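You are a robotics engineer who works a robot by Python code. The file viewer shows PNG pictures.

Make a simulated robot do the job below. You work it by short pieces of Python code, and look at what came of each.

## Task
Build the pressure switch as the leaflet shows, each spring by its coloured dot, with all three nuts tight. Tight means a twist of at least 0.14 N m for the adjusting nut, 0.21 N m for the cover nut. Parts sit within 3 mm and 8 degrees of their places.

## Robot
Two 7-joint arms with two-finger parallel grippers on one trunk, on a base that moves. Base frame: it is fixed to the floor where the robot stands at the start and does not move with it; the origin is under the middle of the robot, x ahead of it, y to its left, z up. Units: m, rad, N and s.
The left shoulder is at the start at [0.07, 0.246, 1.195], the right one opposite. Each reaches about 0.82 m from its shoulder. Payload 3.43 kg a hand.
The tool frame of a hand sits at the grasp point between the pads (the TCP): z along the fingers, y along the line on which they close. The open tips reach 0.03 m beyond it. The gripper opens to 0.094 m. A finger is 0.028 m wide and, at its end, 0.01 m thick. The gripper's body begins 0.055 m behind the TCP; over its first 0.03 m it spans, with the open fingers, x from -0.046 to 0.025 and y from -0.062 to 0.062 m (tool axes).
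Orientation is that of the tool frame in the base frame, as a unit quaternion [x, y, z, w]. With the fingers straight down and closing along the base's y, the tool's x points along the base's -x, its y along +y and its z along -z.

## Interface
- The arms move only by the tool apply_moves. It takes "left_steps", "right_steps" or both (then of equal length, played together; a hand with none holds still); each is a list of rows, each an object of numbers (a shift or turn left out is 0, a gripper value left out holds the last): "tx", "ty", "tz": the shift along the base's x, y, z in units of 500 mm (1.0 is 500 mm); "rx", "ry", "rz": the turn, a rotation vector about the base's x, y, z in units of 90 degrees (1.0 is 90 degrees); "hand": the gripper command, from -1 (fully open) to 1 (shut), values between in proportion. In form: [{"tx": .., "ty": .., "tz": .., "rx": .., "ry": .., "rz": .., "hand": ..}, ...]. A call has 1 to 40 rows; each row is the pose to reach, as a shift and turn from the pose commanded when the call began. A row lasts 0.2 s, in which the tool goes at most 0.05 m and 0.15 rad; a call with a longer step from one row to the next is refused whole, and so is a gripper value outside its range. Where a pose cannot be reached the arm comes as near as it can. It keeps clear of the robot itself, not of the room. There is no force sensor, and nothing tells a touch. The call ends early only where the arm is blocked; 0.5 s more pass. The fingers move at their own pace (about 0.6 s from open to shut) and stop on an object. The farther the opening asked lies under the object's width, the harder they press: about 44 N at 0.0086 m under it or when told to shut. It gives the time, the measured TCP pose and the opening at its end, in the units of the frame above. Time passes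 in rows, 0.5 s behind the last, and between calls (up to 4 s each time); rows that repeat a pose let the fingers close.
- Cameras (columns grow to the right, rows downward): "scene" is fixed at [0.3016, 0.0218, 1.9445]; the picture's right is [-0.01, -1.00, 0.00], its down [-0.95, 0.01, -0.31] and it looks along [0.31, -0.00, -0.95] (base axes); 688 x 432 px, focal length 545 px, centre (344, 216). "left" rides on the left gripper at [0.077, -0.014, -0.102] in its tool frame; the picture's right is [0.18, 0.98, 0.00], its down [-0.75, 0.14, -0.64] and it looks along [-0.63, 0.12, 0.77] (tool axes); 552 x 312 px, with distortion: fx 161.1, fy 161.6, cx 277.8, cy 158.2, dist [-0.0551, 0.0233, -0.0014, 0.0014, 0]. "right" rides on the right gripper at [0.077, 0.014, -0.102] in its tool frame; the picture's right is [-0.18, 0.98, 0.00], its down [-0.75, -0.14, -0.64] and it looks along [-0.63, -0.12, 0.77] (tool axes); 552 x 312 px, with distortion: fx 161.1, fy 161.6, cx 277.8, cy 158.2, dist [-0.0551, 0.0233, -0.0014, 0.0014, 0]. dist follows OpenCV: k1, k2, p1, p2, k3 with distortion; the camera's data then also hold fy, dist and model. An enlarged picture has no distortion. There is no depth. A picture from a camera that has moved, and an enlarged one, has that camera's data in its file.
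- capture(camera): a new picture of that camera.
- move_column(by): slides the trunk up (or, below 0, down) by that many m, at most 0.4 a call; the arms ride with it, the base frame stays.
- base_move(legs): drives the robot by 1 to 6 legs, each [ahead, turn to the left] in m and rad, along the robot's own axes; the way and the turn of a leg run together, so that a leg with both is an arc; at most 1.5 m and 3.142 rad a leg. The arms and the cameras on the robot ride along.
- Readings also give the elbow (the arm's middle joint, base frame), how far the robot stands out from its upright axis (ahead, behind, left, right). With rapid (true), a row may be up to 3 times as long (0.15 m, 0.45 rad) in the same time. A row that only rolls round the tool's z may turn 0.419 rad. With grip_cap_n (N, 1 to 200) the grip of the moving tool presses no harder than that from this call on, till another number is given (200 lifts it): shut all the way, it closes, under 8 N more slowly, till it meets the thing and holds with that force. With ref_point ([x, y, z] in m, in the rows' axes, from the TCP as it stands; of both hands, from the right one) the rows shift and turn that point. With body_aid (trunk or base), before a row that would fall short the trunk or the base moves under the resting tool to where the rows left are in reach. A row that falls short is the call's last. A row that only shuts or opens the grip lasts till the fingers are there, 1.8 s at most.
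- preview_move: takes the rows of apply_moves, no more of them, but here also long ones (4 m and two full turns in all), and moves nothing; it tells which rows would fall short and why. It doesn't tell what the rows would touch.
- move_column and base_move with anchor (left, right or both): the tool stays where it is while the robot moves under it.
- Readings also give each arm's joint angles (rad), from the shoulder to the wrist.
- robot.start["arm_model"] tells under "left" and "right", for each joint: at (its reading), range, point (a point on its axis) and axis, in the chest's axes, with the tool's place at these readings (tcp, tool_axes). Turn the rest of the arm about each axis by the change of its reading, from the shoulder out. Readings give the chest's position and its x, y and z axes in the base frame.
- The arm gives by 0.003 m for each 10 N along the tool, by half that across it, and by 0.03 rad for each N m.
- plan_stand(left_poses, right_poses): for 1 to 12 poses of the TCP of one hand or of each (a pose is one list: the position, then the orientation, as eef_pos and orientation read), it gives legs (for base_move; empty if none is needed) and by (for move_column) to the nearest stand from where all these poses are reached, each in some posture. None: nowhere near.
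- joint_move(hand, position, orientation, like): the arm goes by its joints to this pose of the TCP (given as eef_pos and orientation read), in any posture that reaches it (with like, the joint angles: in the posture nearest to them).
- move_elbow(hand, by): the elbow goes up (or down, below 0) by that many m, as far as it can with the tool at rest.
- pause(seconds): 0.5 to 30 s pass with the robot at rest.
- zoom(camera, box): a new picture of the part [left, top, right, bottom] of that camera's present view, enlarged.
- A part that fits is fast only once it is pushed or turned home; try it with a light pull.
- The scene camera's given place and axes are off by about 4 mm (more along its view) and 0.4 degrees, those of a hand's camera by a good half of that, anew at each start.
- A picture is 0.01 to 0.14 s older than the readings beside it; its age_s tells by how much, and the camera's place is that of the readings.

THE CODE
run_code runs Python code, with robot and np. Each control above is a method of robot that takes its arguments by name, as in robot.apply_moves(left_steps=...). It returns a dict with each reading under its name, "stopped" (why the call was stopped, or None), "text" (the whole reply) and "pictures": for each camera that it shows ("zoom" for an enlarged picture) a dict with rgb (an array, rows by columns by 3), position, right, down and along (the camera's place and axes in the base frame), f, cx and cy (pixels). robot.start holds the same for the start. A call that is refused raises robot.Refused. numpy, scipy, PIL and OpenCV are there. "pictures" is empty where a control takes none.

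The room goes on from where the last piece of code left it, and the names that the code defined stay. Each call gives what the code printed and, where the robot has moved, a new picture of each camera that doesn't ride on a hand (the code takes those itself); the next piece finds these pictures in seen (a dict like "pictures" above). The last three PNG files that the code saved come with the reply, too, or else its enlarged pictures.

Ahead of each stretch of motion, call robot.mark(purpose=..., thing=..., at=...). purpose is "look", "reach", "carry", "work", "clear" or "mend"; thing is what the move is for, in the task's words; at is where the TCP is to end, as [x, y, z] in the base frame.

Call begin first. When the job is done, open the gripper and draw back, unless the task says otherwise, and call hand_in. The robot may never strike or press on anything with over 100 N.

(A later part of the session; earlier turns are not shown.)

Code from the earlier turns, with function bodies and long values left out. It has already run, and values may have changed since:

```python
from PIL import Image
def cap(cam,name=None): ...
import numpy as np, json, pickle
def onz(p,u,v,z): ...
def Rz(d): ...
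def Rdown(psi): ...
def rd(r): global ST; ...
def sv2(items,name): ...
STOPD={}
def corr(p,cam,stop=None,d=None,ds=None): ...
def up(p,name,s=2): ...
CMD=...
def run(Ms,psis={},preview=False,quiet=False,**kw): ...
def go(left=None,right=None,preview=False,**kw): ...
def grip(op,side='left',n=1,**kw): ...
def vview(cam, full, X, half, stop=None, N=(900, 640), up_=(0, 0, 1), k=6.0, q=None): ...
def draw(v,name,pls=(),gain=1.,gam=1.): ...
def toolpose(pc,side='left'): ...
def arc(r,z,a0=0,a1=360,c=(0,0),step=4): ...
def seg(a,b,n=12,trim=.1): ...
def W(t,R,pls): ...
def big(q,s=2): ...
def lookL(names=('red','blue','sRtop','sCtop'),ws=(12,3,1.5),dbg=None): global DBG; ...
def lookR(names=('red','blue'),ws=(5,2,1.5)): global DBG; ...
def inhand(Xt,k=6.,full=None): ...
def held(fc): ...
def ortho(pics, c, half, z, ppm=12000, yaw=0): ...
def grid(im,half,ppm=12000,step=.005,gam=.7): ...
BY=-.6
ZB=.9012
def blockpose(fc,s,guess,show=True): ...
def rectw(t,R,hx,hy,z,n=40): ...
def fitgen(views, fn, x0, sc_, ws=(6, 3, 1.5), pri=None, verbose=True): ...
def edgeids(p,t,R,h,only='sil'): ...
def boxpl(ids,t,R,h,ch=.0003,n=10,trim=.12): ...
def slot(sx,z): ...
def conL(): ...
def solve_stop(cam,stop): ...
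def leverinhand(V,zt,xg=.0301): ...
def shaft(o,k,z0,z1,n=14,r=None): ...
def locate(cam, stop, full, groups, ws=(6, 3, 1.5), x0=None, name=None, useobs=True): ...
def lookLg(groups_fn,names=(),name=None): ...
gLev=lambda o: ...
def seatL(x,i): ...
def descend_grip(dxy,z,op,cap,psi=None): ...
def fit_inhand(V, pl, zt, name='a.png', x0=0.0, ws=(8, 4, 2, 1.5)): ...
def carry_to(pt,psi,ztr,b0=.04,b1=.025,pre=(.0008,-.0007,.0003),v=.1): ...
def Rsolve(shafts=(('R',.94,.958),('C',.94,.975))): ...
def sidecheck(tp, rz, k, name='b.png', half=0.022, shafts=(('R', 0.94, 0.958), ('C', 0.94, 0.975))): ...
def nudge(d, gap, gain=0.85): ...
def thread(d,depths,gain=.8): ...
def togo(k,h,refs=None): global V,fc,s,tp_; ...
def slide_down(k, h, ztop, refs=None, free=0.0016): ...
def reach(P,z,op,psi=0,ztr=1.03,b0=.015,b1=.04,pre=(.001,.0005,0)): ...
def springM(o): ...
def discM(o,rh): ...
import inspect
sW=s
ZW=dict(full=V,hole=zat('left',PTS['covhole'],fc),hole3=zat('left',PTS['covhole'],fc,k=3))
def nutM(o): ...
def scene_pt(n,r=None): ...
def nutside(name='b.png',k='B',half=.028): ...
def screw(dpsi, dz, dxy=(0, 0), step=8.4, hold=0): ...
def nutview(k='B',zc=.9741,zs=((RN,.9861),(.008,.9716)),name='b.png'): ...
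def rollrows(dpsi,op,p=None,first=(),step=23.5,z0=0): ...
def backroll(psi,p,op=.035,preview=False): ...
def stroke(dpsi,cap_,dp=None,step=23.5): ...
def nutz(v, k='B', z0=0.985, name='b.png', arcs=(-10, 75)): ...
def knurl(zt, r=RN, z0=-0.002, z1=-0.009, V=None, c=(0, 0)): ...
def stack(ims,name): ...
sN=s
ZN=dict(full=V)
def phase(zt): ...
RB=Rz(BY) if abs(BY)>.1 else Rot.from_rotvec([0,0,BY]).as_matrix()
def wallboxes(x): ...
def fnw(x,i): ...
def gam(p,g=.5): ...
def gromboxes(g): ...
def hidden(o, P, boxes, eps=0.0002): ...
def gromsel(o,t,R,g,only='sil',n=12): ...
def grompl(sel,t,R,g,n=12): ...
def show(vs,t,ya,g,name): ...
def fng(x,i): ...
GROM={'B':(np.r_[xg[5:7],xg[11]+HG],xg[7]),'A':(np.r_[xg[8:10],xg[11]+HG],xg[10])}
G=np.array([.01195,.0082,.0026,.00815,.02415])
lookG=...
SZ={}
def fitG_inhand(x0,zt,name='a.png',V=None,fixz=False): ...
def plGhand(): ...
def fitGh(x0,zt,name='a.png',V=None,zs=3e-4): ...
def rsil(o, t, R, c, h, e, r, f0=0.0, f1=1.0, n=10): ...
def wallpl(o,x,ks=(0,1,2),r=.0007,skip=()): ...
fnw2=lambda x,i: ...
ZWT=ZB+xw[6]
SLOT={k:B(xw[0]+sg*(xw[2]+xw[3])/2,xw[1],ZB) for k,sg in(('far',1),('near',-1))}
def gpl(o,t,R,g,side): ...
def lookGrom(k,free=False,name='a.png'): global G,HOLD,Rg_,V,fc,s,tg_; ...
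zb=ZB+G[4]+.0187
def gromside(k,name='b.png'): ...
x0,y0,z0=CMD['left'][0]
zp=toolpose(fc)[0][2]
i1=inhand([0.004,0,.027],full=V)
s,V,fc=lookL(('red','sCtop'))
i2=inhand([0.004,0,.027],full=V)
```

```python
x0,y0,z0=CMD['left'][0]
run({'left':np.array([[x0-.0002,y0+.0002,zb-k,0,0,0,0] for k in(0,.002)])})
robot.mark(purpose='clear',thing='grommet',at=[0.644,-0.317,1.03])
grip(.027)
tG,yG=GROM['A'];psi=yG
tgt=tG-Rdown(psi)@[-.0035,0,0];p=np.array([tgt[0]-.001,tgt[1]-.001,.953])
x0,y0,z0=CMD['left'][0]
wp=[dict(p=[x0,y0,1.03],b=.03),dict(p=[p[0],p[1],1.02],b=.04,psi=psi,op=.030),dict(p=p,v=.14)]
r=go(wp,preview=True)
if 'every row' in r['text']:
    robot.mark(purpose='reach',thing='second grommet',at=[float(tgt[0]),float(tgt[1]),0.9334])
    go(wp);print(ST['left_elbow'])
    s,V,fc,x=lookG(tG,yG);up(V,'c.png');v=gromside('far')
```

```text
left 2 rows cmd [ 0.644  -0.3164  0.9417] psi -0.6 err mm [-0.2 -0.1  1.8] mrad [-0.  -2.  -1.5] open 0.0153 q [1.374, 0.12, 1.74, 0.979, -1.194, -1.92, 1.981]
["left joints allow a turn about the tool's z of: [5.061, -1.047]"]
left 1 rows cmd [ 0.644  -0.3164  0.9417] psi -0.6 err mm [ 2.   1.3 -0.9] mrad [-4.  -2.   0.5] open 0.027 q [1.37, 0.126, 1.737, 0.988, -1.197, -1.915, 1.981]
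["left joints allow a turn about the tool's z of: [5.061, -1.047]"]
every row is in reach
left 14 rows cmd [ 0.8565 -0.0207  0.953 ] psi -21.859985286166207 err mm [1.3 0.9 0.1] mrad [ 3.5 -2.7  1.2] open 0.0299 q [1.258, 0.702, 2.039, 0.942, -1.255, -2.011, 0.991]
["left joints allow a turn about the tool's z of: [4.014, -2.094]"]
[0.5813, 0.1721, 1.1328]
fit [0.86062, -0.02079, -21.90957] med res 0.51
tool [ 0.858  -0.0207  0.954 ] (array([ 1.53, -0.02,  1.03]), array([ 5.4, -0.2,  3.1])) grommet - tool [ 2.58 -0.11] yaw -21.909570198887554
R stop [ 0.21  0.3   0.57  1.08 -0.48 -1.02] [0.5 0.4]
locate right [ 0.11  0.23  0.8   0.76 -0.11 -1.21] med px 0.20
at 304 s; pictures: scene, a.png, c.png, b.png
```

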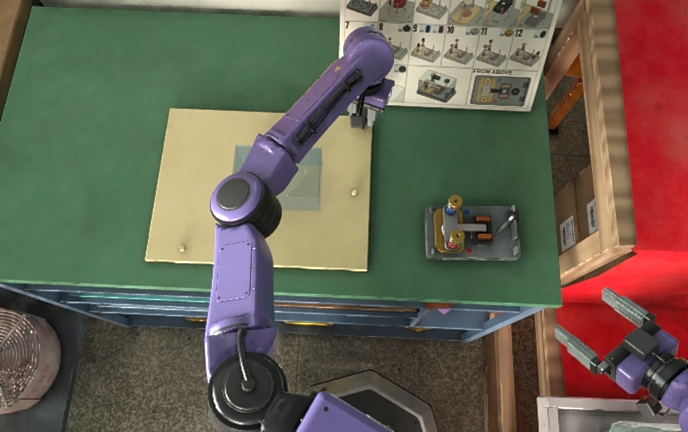

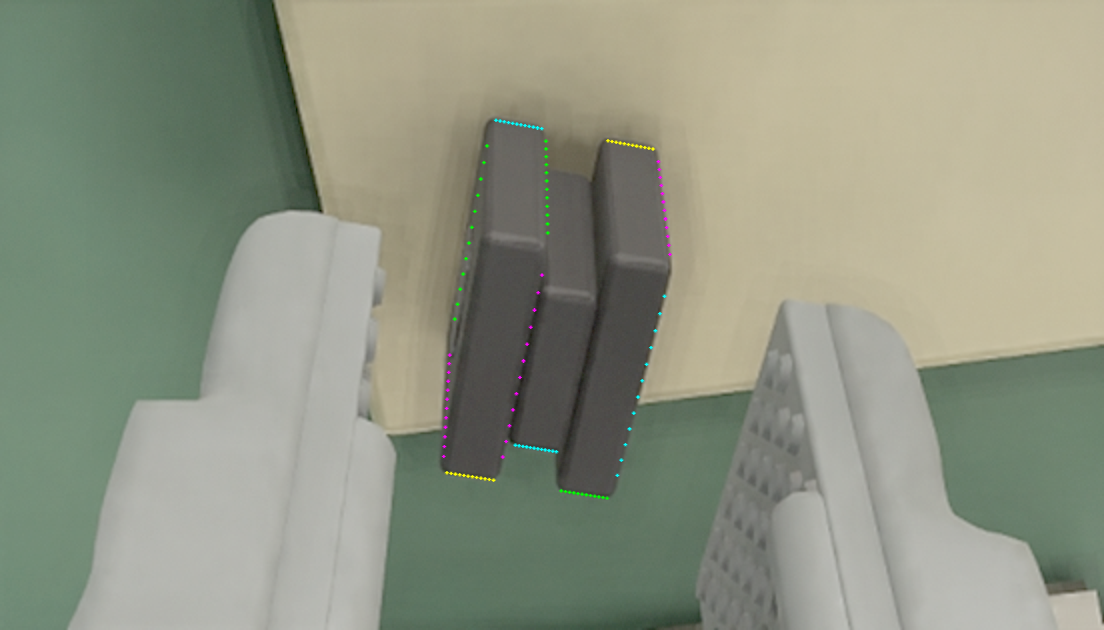

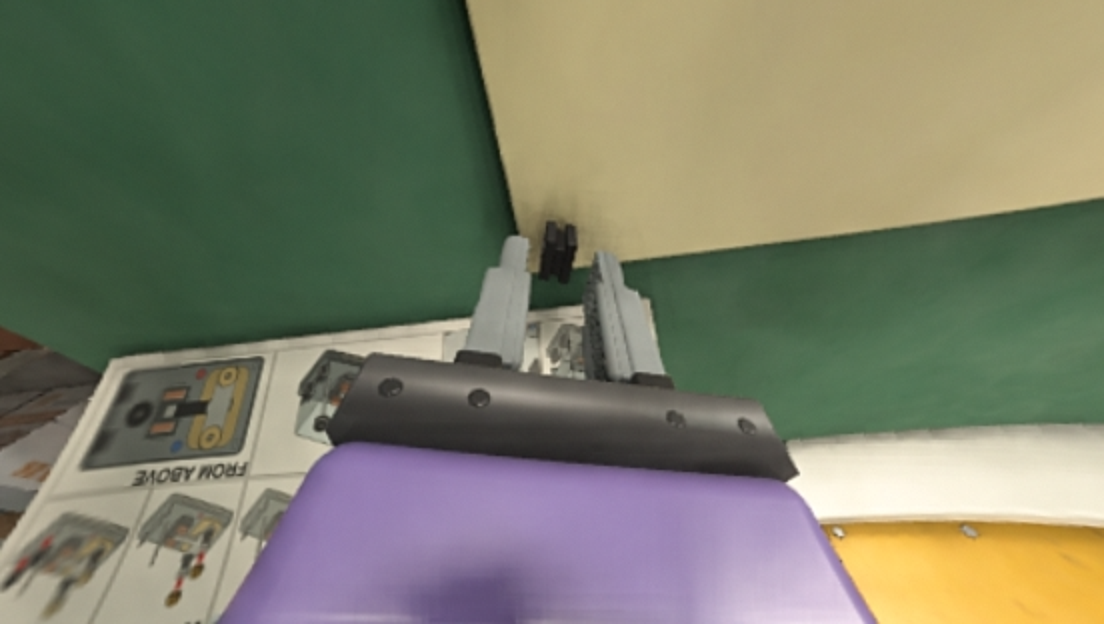

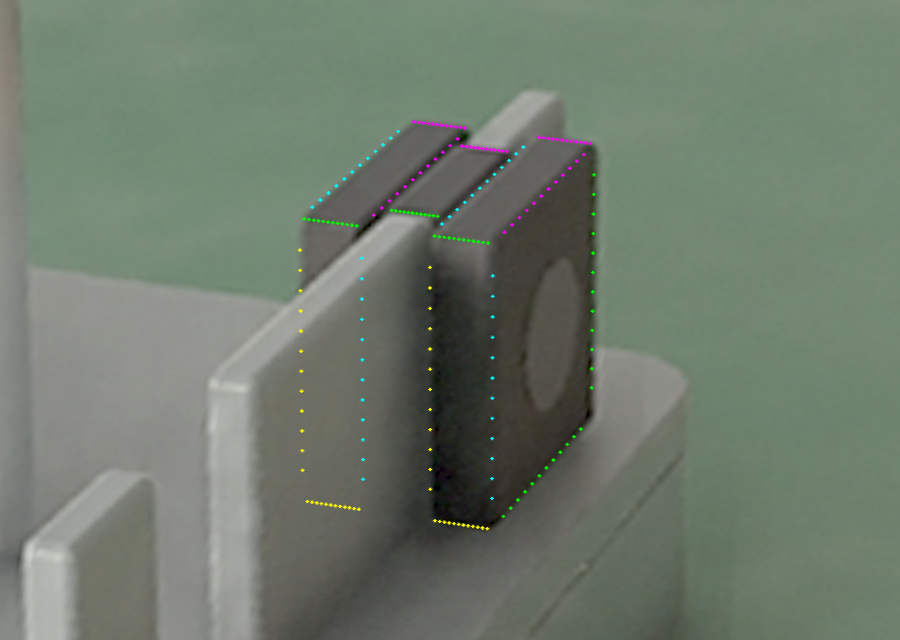

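```python
descend_grip((-.0012,.0012),.9330,.027,35)
V=cap('left');fc=corr(V,'left');zt=toolpose(fc)[0][2]-GROM['A'][0][2];print(zt)
HOLD=fitGh(-.0035,zt,V=V,zs=1e-5,name='c.png')
tgt=np.r_[SLOT['near'][:2],ZWT+G[4]+.0035]-Rdown(BY)@HOLD[0];print(tgt)
robot.mark(purpose='carry',thing='second grommet',at=[float(tgt[0]),float(tgt[1]),0.9447])
x0,y0,z0=CMD['left'][0];p=tgt-[.0005,-.0003,0]
go([dict(p=[x0,y0,1.058],b=.07),dict(p=[p[0],p[1],1.058],b=.015,psi=BY),dict(p=p,v=.1)])
d=lookGrom('near')
```

```text
left 3 rows cmd [ 0.8553 -0.0195  0.933 ] psi -21.859985286166207 err mm [-0.1 -1.7  0.8] mrad [ 2.  -0.4  1.2] open 0.0268 q [1.232, 0.705, 2.021, 0.944, -1.276, -1.951, 0.963]
["left joints allow a turn about the tool's z of: [4.014, -2.094]"]
left 1 rows cmd [ 0.8553 -0.0195  0.933 ] psi -21.859985286166207 err mm [ 0.2 -1.5  0.4] mrad [ 2.  -0.4  1.2] open 0.015 q [1.234, 0.705, 2.019, 0.941, -1.274, -1.95, 0.962]
["left joints allow a turn about the tool's z of: [4.014, -2.094]"]
0.020618483055469428
in hand [-5.74  0.17 20.62] [ 0.2 43.9  0.4]
[ 0.5834 -0.317   0.9733]
left 17 rows cmd [ 0.5829 -0.3167  0.9733] psi -0.6 err mm [ 2.2  0.6 -0.9] mrad [-2.   0.  -1.5] open 0.015 q [1.412, 0.173, 1.705, 1.243, -1.103, -1.979, 2.224]
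["left joints allow a turn about the tool's z of: [5.411, -1.571]"]
rejected sCtop 1.8 0.45
stop 119 [ 1.2  -0.16  0.17  0.01 -0.18 -0.21] ['red'] res [-0.2  0.3]
locate left [ 1.4  -0.09  0.18 -0.08 -0.    0.27] med px 0.31
tool [ 0.5849 -0.3164  0.9737] err (array([1.96, 0.27, 0.43]), array([-1.3,  0.5, -1.2]))
R stop [ 0.2   0.3   0.55  1.06 -0.45 -1.01] [0.5 0.4]
locate right [-0.04 -0.12  1.12  0.53  0.26 -1.49] med px 0.45
hold [-4.78 -0.1  19.93] tilt mrad [-2.5 -1.9  0.3] to go (bottom to slot mouth) [-0.53 -0.22 -4.62]
at 310 s; pictures: scene, c.png, a.png
```

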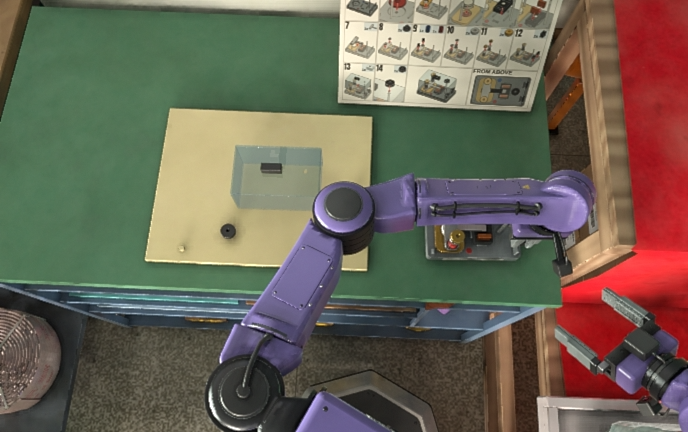

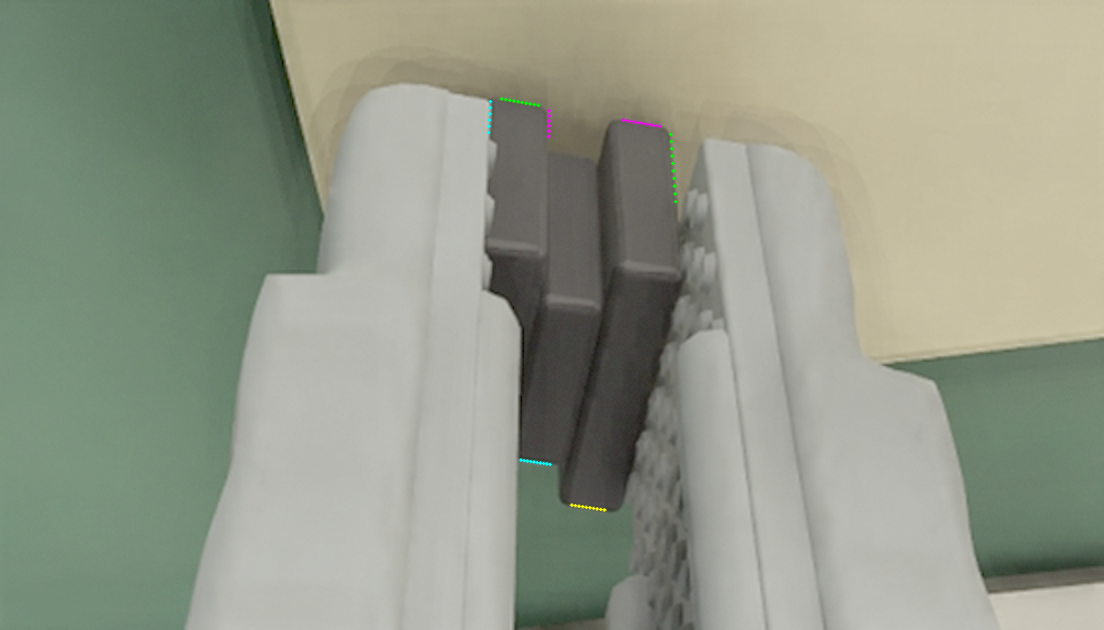

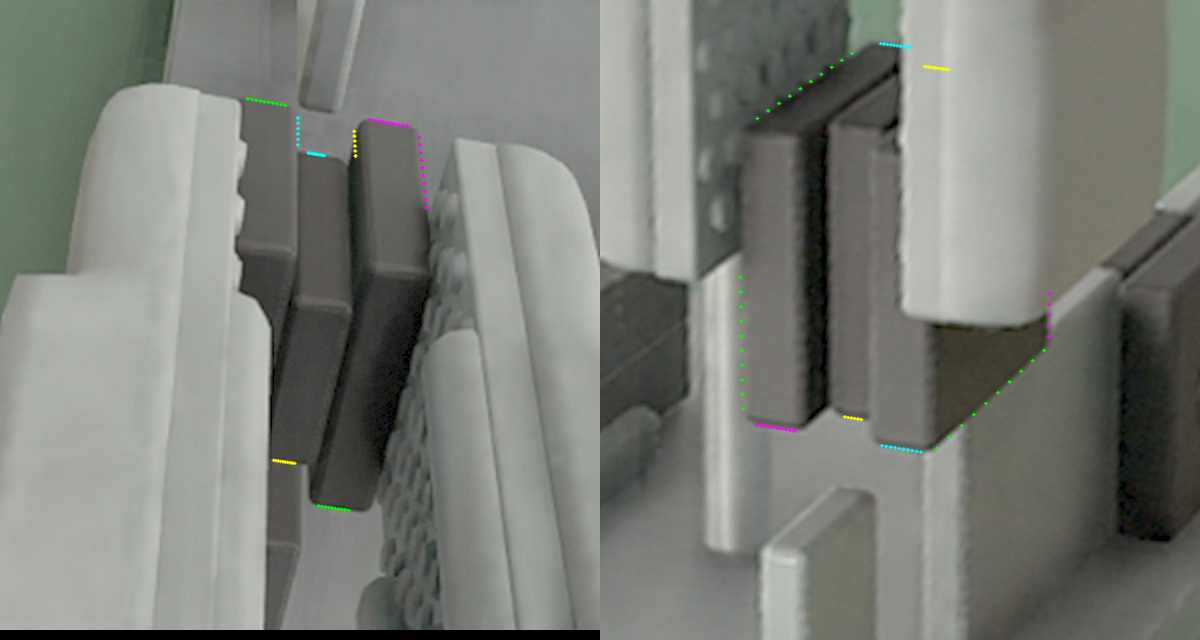

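```python
src=inspect.getsource(lookGrom).replace("shaft(o,'C',.94,.975)","shaft(o,'C',.904,.916)");exec(src)
x0,y0,z0=CMD['left'][0];go([dict(p=[x0+.0003,y0+.0002,z0+d[2]+.0007],v=.02)])
d=lookGrom('near')
```

```text
left 2 rows cmd [ 0.5832 -0.3165  0.9694] psi -0.6 err mm [ 0.6 -0.6  0.2] mrad [-2.   0.   0.5] open 0.015 q [1.408, 0.173, 1.7, 1.241, -1.11, -1.97, 2.22]
["left joints allow a turn about the tool's z of: [5.411, -1.571]"]
rejected sCtop 1.98 0.55
stop 120 [ 0.39 -0.37 -0.06 -0.12 -0.1  -0.11] ['red'] res [-0.2  0.1]
locate left [ 0.27 -0.59  0.17  0.1  -0.06 -0.09] med px 0.22
tool [ 0.5837 -0.3172  0.97  ] err (array([ 0.49, -0.73,  0.62]), array([-1. ,  0.7,  0.8]))
R stop [ 0.28  0.19  0.55  0.99 -0.5  -1.12] [0.4 0.4]
locate right [ 0.1   0.04  1.06 -0.03 -0.11 -0.75] med px 0.29
hold [-4.61 -0.05 19.68] tilt mrad [ 0.9 -3.1  8.3] to go (bottom to slot mouth) [ 0.78  0.43 -1.14]
at 311 s; pictures: scene, a.png
```

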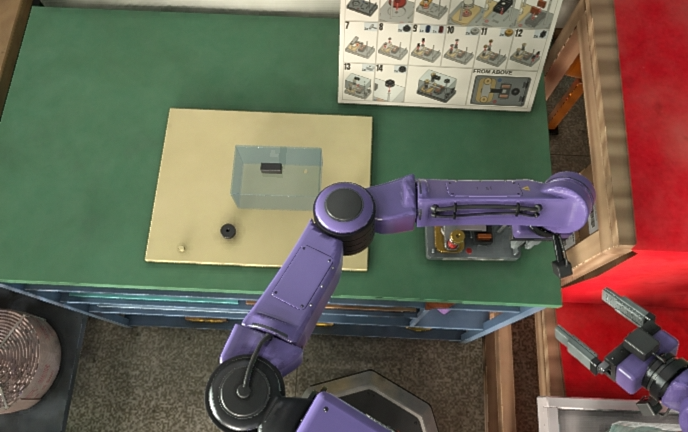

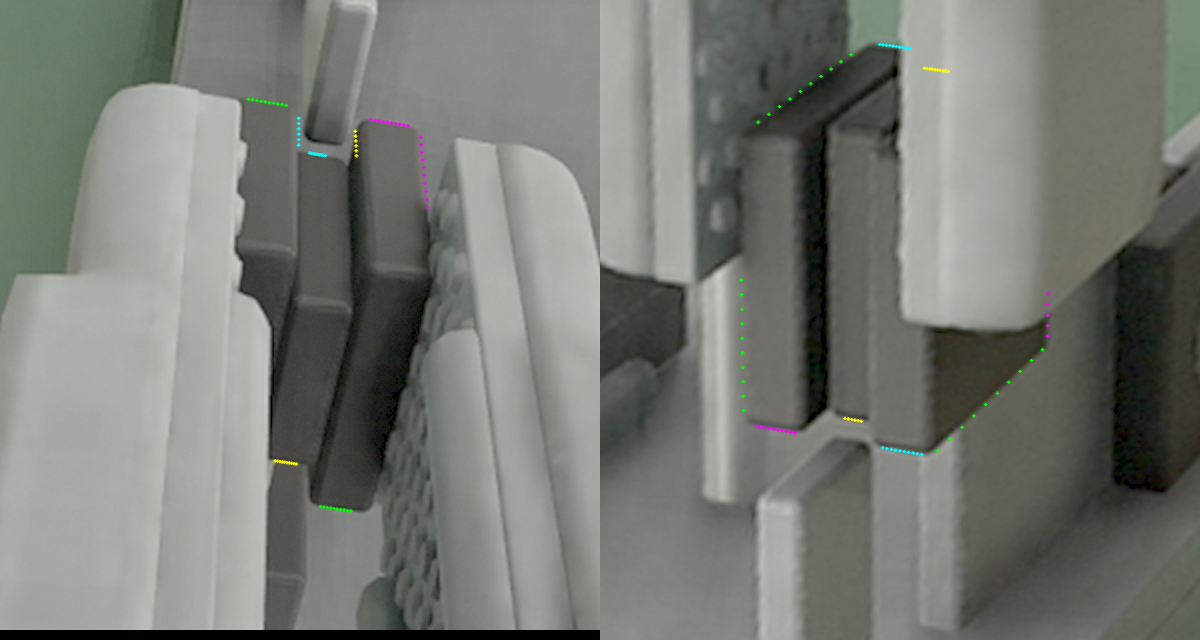

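```python
x0,y0,z0=CMD['left'][0]
run({'left':np.array([[x0+.0006,y0+.00055,z0-k,0,0,0,0] for k in(.0004,.0015,.003,.0055)])})
d=lookGrom('near')
```

```text
left 4 rows cmd [ 0.5838 -0.316   0.9639] psi -0.6 err mm [-0.6 -0.8  0.8] mrad [-2.   0.  -1.5] open 0.015 q [1.4, 0.176, 1.695, 1.244, -1.122, -1.955, 2.211]
["left joints allow a turn about the tool's z of: [5.411, -0.873]"]
rejected sCtop 1.92 0.46
stop 121 [-0.16  0.52  0.22  0.19  0.05  0.03] ['red'] res [0.3 0. ]
locate left [ 0.26  0.67  0.47 -0.07  0.14  0.58] med px 0.51
tool [ 0.5847 -0.3164  0.9645] err (array([ 0.87, -0.43,  0.64]), array([-0.9, -0.7, -1.6]))
R stop [ 0.2   0.31  0.57  1.08 -0.46 -1.  ] [0.5 0.4]
locate right [ 0.21  0.04  0.12  2.65 -0.15 -0.98] med px 0.95
hold [-5.82  0.24 20.87] tilt mrad [ 5.7 29.  14.6] to go (bottom to slot mouth) [-0.68 -0.79  5.52]
at 312 s; pictures: scene, a.png
```

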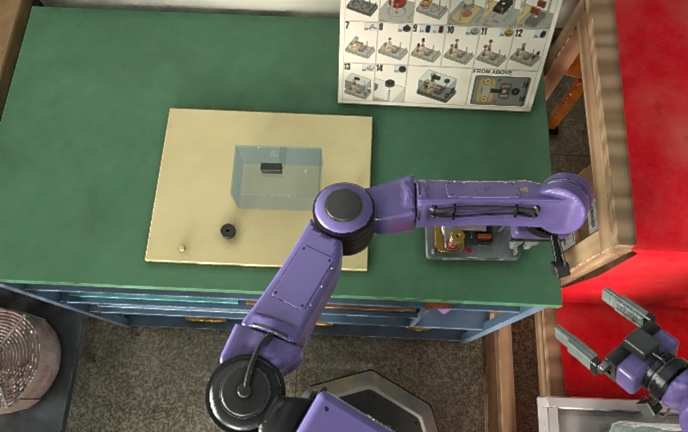

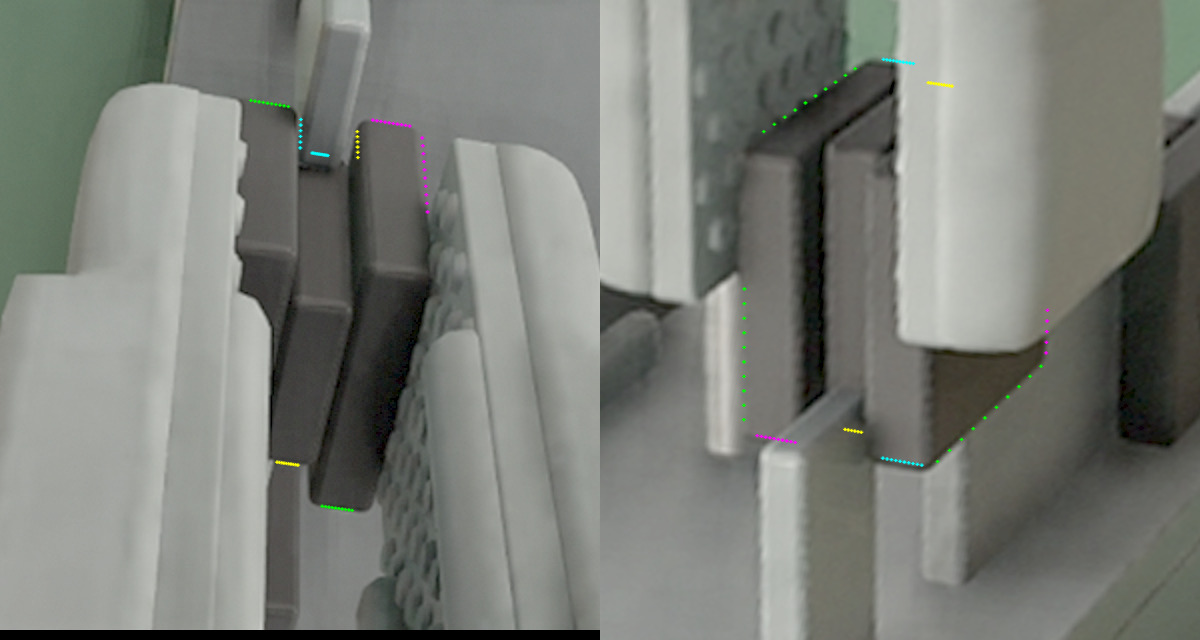

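```python
x0,y0,z0=CMD['left'][0];zb=ZB+G[4]+.0198
go([dict(p=[x0,y0,zb+.005],v=.05),dict(p=[x0,y0,zb-.003],v=.025)])
src=inspect.getsource(gromside).replace("shaft(o,'C',.94,.975)]","shaft(o,'C',.94,.975)] if shaftok else [sum(wallpl(o,xw,(1,)),[])[2:3]]").replace("name='b.png'):","name='b.png',shaftok=True):");exec(src)
s,V,fc=lookL(('red',));print('grommet bottom above base mm',(toolpose(fc)[0][2]-.0198-G[4]-ZB)*1e3)
v=gromside('near',shaftok=False);up(gam(inhand([-0.004,0,.027],full=V),.7),'a.png')
```

```text
left 4 rows cmd [ 0.5838 -0.316   0.9418] psi -0.6 err mm [ 0.6 -0.3  3. ] mrad [-2.  -4.  -1.5] open 0.015 q [1.37, 0.169, 1.689, 1.227, -1.164, -1.925, 2.187]
["left joints allow a turn about the tool's z of: [5.236, -0.873]"]
stop 122 [-0.18 -0.42 -0.39 -0.19  0.01  0.08] ['red'] res [-0.2 -0.2]
tool err (array([ 1.13, -0.39,  3.32]), array([-3.4, -1.3,  1.4])) tool [ 0.585  -0.3163  0.9452]
grommet bottom above base mm 0.32466051684898467
R stop [ 0.63 -0.72 -0.07 -0.02 -0.35 -1.94] [-0.2  0.2]
locate right [ 0.4  -1.16  0.15 -0.03 -0.23 -1.65] med px 0.42
at 313 s; pictures: scene, b.png, a.png
```

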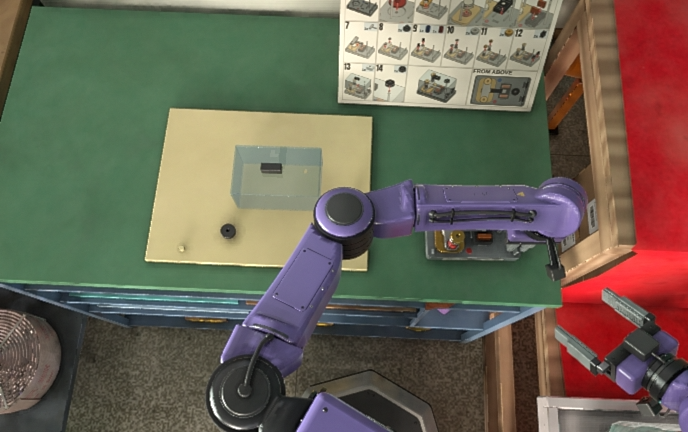

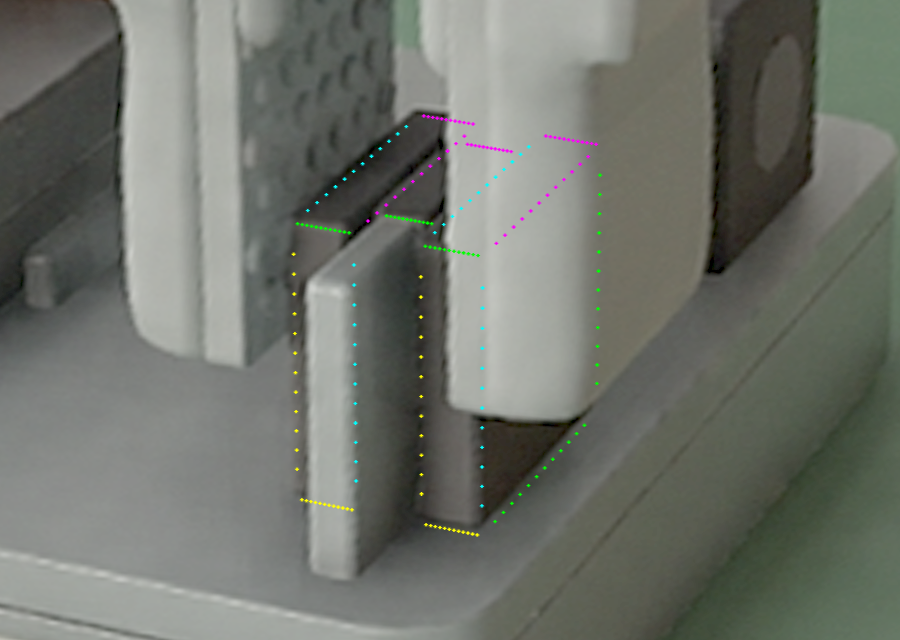

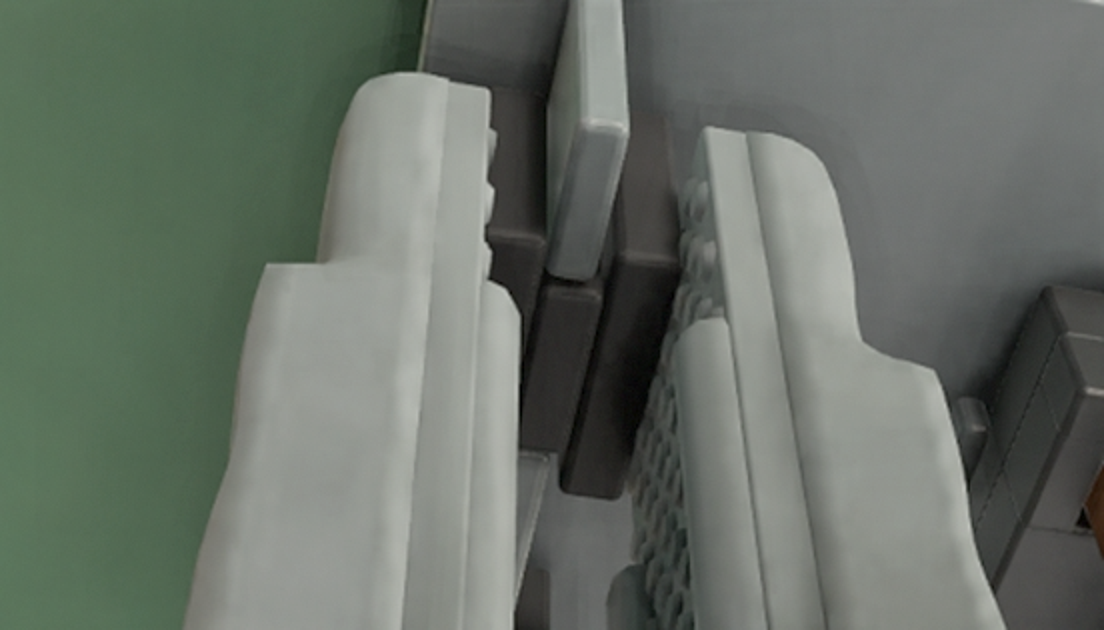

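```python
sv2([gam(SZ['covR'],.8),gam(SZ['covL'],.8),gam(SZ['knob'],.6),gam(SZ['left'],.6)],'a.png')
sv2([gam(ZN[k],.8) for k in('hole','c1','c3','c4','knob','knob2','e2','e3')],'b.png')
for nm,(u,v,z) in dict(FL=(358,185,.975),FR=(1043,207,.975),NL=(314,575,.975),NR=(1028,598,.975),bNL=(377,693,.8905),bNR=(1038,715,.8905),bFR=(1056,352,.8905),hole=(914,396,.975),k1=(559,326,.994),k2=(725,332,.994),k3=(555,381,.994),k4=(723,387,.994),kb1=(565,409,.975),kb2=(727,415,.975)).items():
    print(nm,onz(big(SZ['cov']),u,v,z))
```

```text
FL [0.7693 0.23   0.975 ]
FR [0.7635 0.0629 0.975 ]
NL [0.6677 0.2341 0.975 ]
NR [0.6619 0.0653 0.975 ]
bNL [0.6676 0.2345 0.8905]
bNR [0.6617 0.066  0.8905]
bFR [0.7622 0.0625 0.8905]
hole [0.7136 0.0933 0.975 ]
k1 [0.7234 0.1762 0.994 ]
k2 [0.7218 0.1369 0.994 ]
k3 [0.7093 0.1765 0.994 ]
k4 [0.7077 0.1369 0.994 ]
kb1 [0.7102 0.1768 0.975 ]
kb2 [0.7086 0.1379 0.975 ]
at 313 s; pictures: a.png, b.png
```

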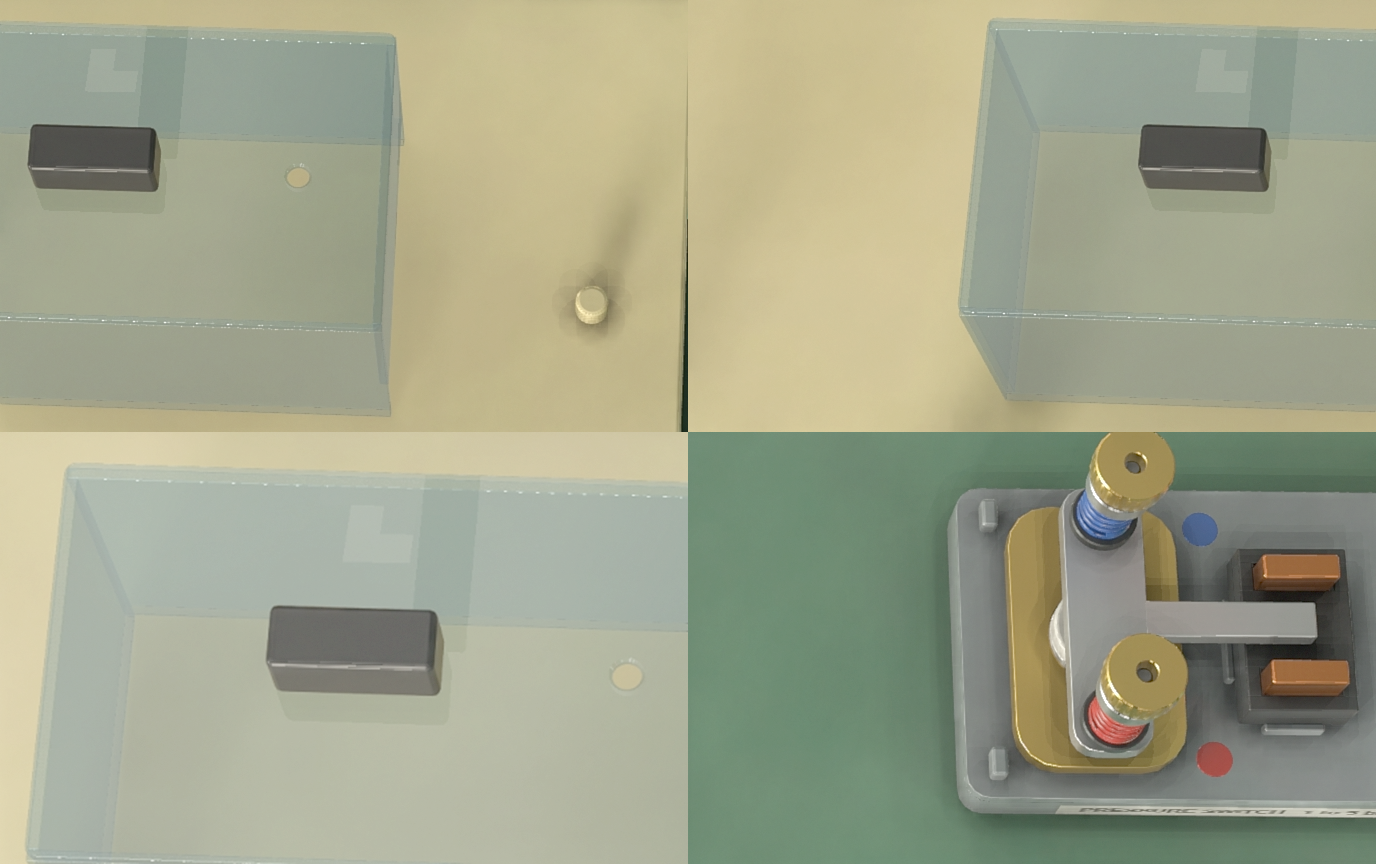

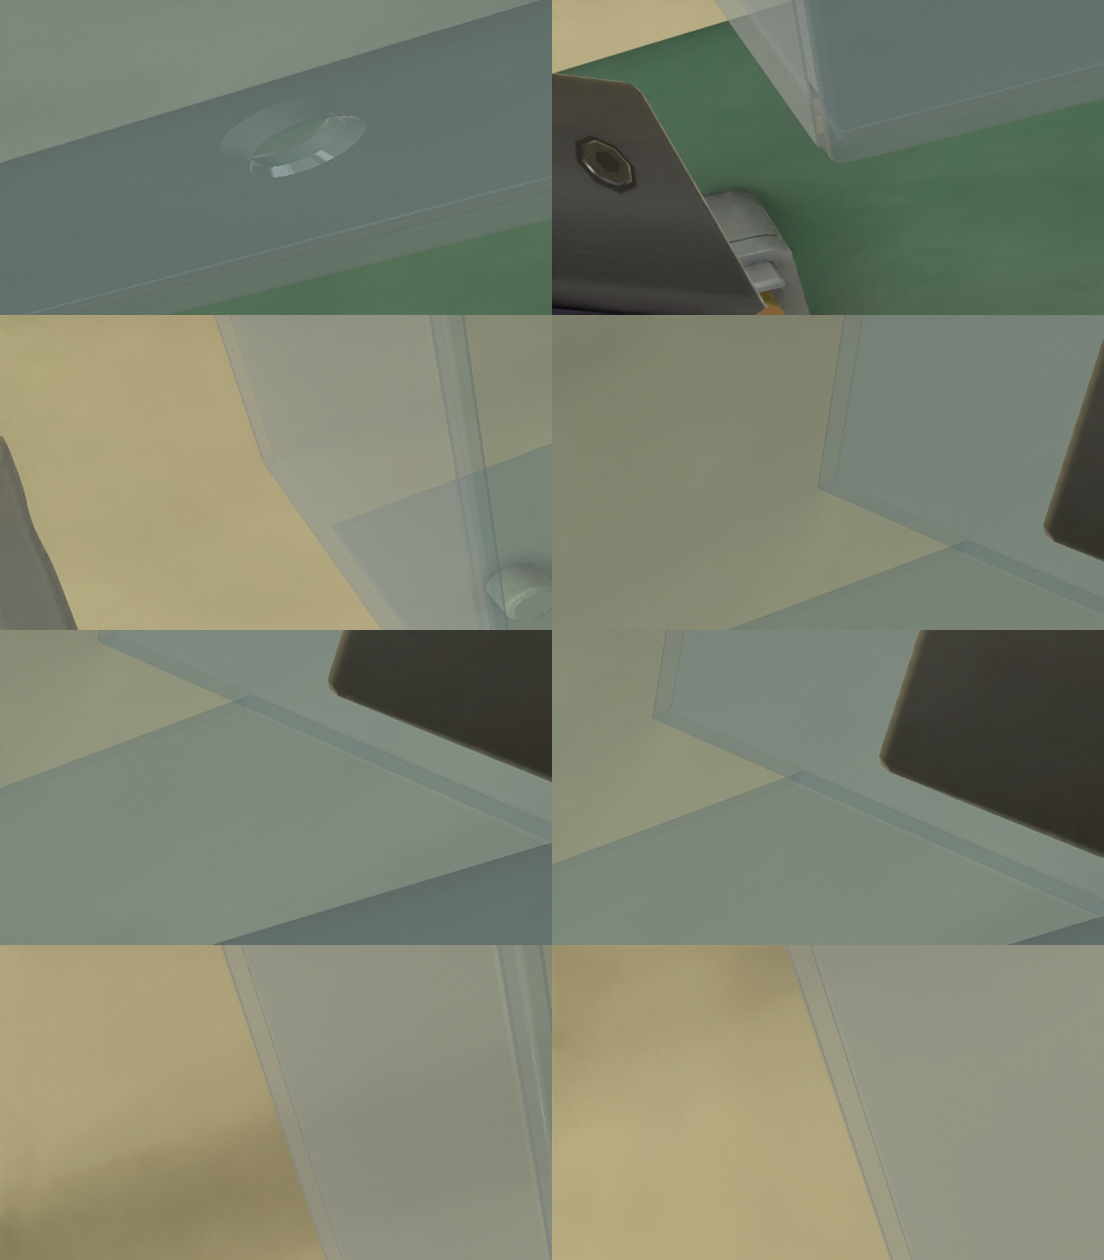

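```python
def covpts(x):
    cx,cy,ya,a,b,z1,w,hy,hr,hz,z0=x;R=Rz(ya);T=lambda P:np.r_[cx,cy,0]+np.array(P,float)@R.T
    E=dict(topF=seg([a,-b,z1],[a,b,z1],24,.06),topL=seg([-a,b,z1],[a,b,z1],16),topR=seg([-a,-b,z1],[a,-b,z1],16),botN=seg([-a,-b,z0],[-a,b,z0],24,.04),
      vNL=seg([-a,b,z0],[-a,b,z1],12),vNR=seg([-a,-b,z0],[-a,-b,z1],14,.04),vFR=seg([a,-b,z0],[a,-b,z0+.03],8),botFi=seg([a-w,-b,z0],[a-w,b-w,z0],24,.05),botNi=seg([-a+w,-b,z0],[-a+w,b-w,z0],24,.05),
      botLi=seg([-a+w,b-w,z0],[a-w,b-w,z0],16),endBi=seg([-a+w,-b+w,z0+hz],[a-w,-b+w,z0+hz],20),hole=arc(hr,z1-.001,c=(0,hy),step=15),topN=seg([-a,-b,z1],[-a,b,z1],24,.04))
    return {k:T(v) for k,v in E.items()}
xc=np.array([.7155,.1484,-2.0,.0505,.0843,.975,.002,-.055,.004,.025,.8905])
cW={k:corr(ZW[k],'left',sW) for k in ZW};cN={k:corr(ZN[k],'left',sN) for k in ZN}
cv=[(SZ['covR'],('topF','topR','botN','botFi','hole','vFR')),(SZ['covL'],('topF','topL','botN','vNL','botLi','botFi')),(cW['c1'],('topR','topN')),(cW['c2'],('topR','topF')),(cW['c3'],('botNi','endBi')),(cW['c4'],('botFi','endBi')),(cW['hole'],('hole',)),(cN['c3'],('botN','vNR')),(cN['e2'],('botN','botNi')),(cN['e3'],('botN','botNi')),(cN['c4'],('botFi','endBi')),(cN['c1'],('topR',))]
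fnc=lambda x,i:[covpts(x)[k] for k in cv[i][1]]
def sheetc(x,idx,name):
    ims=[]
    for i in idx: draw(cv[i][0],name,fnc(x,i),gam=.8);ims.append(dict(rgb=np.array(Image.open(name))))
    sv2(ims,name)
sheetc(xc,(0,1),'a.png');sheetc(xc,range(2,12),'b.png')
```

```text
at 313 s; pictures: a.png, b.png
```

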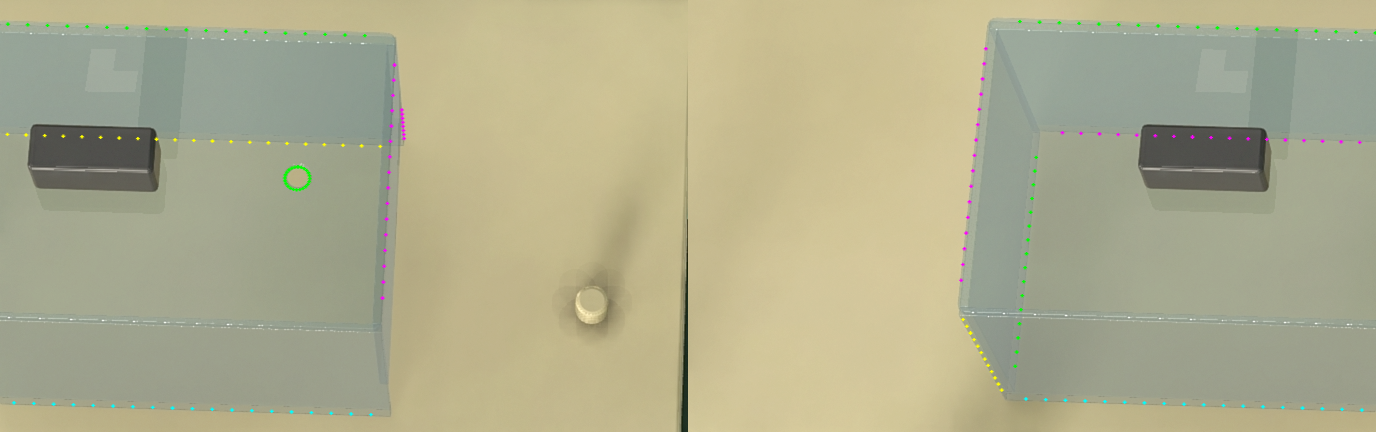

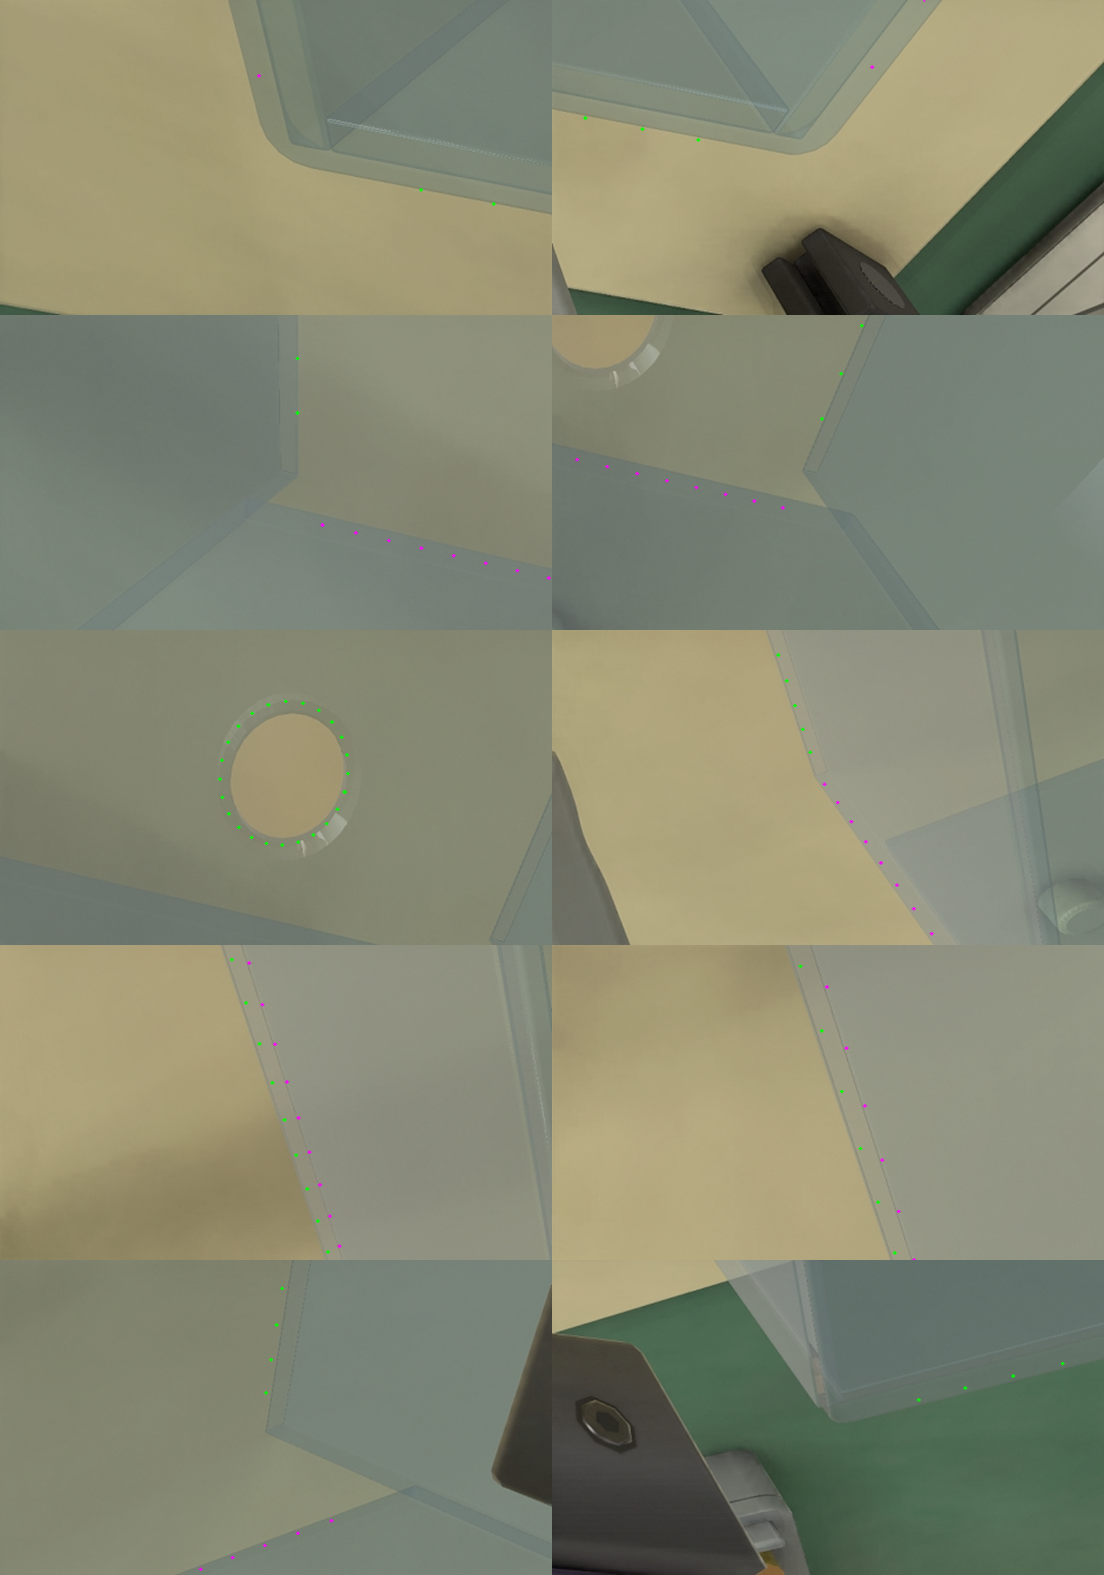

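```python
xc=np.array([.7155,.1484,-2.0,.0511,.0845,.975,.0022,-.055,.0035,.024,.8905])
cv[8]=(cN['e2'],('botN',));cv[9]=(cN['e3'],('botN',))
xc=fitgen([(p,1) for p,_ in cv],fnc,xc,[1e-3,1e-3,.5,1e-3,1e-3,1e-3,5e-4,1e-3,5e-4,1e-3,1e-4],ws=(8,5,3,2))
sheetc(xc,(0,1),'a.png');sheetc(xc,range(2,12),'b.png')
# knob
RC=Rz(xc[2]);qk=SZ['knob']
def knobpl(o,x,z1=None,r=.001):
    t=np.r_[xc[:2],0]+RC@[x[0],x[1],0]+[0,0,xc[5]+x[4]/2];h=np.array([x[2],x[3],x[4]/2])
    return [rsil(o,t,RC,np.zeros(3),h,e,r) for e in edgeids(dict(position=o),t,RC,h,'sil')]
vk=[(qk,1),(cN['knob2'],1)]
xk=fitgen(vk,lambda x,i:knobpl(vk[i][0]['position'],x),[0,.009,.007,.02,.018],[1e-3]*5,ws=(12,6,3,2))
ql_=SZ['left'];im=grid(ortho([ql_],(.6166,-.165),.06,.906,ppm=8000,yaw=BY),.06,ppm=8000);Image.fromarray(im).save('c.png')
```

```text
fit [0.71568, 0.14861, -1.93266, 0.0516, 0.08445, 0.97496, 0.00327, -0.05528, 0.00348, 0.0246, 0.8912] med res 0.27
fit [-2e-05, 0.00837, 0.00746, 0.01978, 0.01864] med res 0.24
at 313 s; pictures: a.png, b.png, c.png
```

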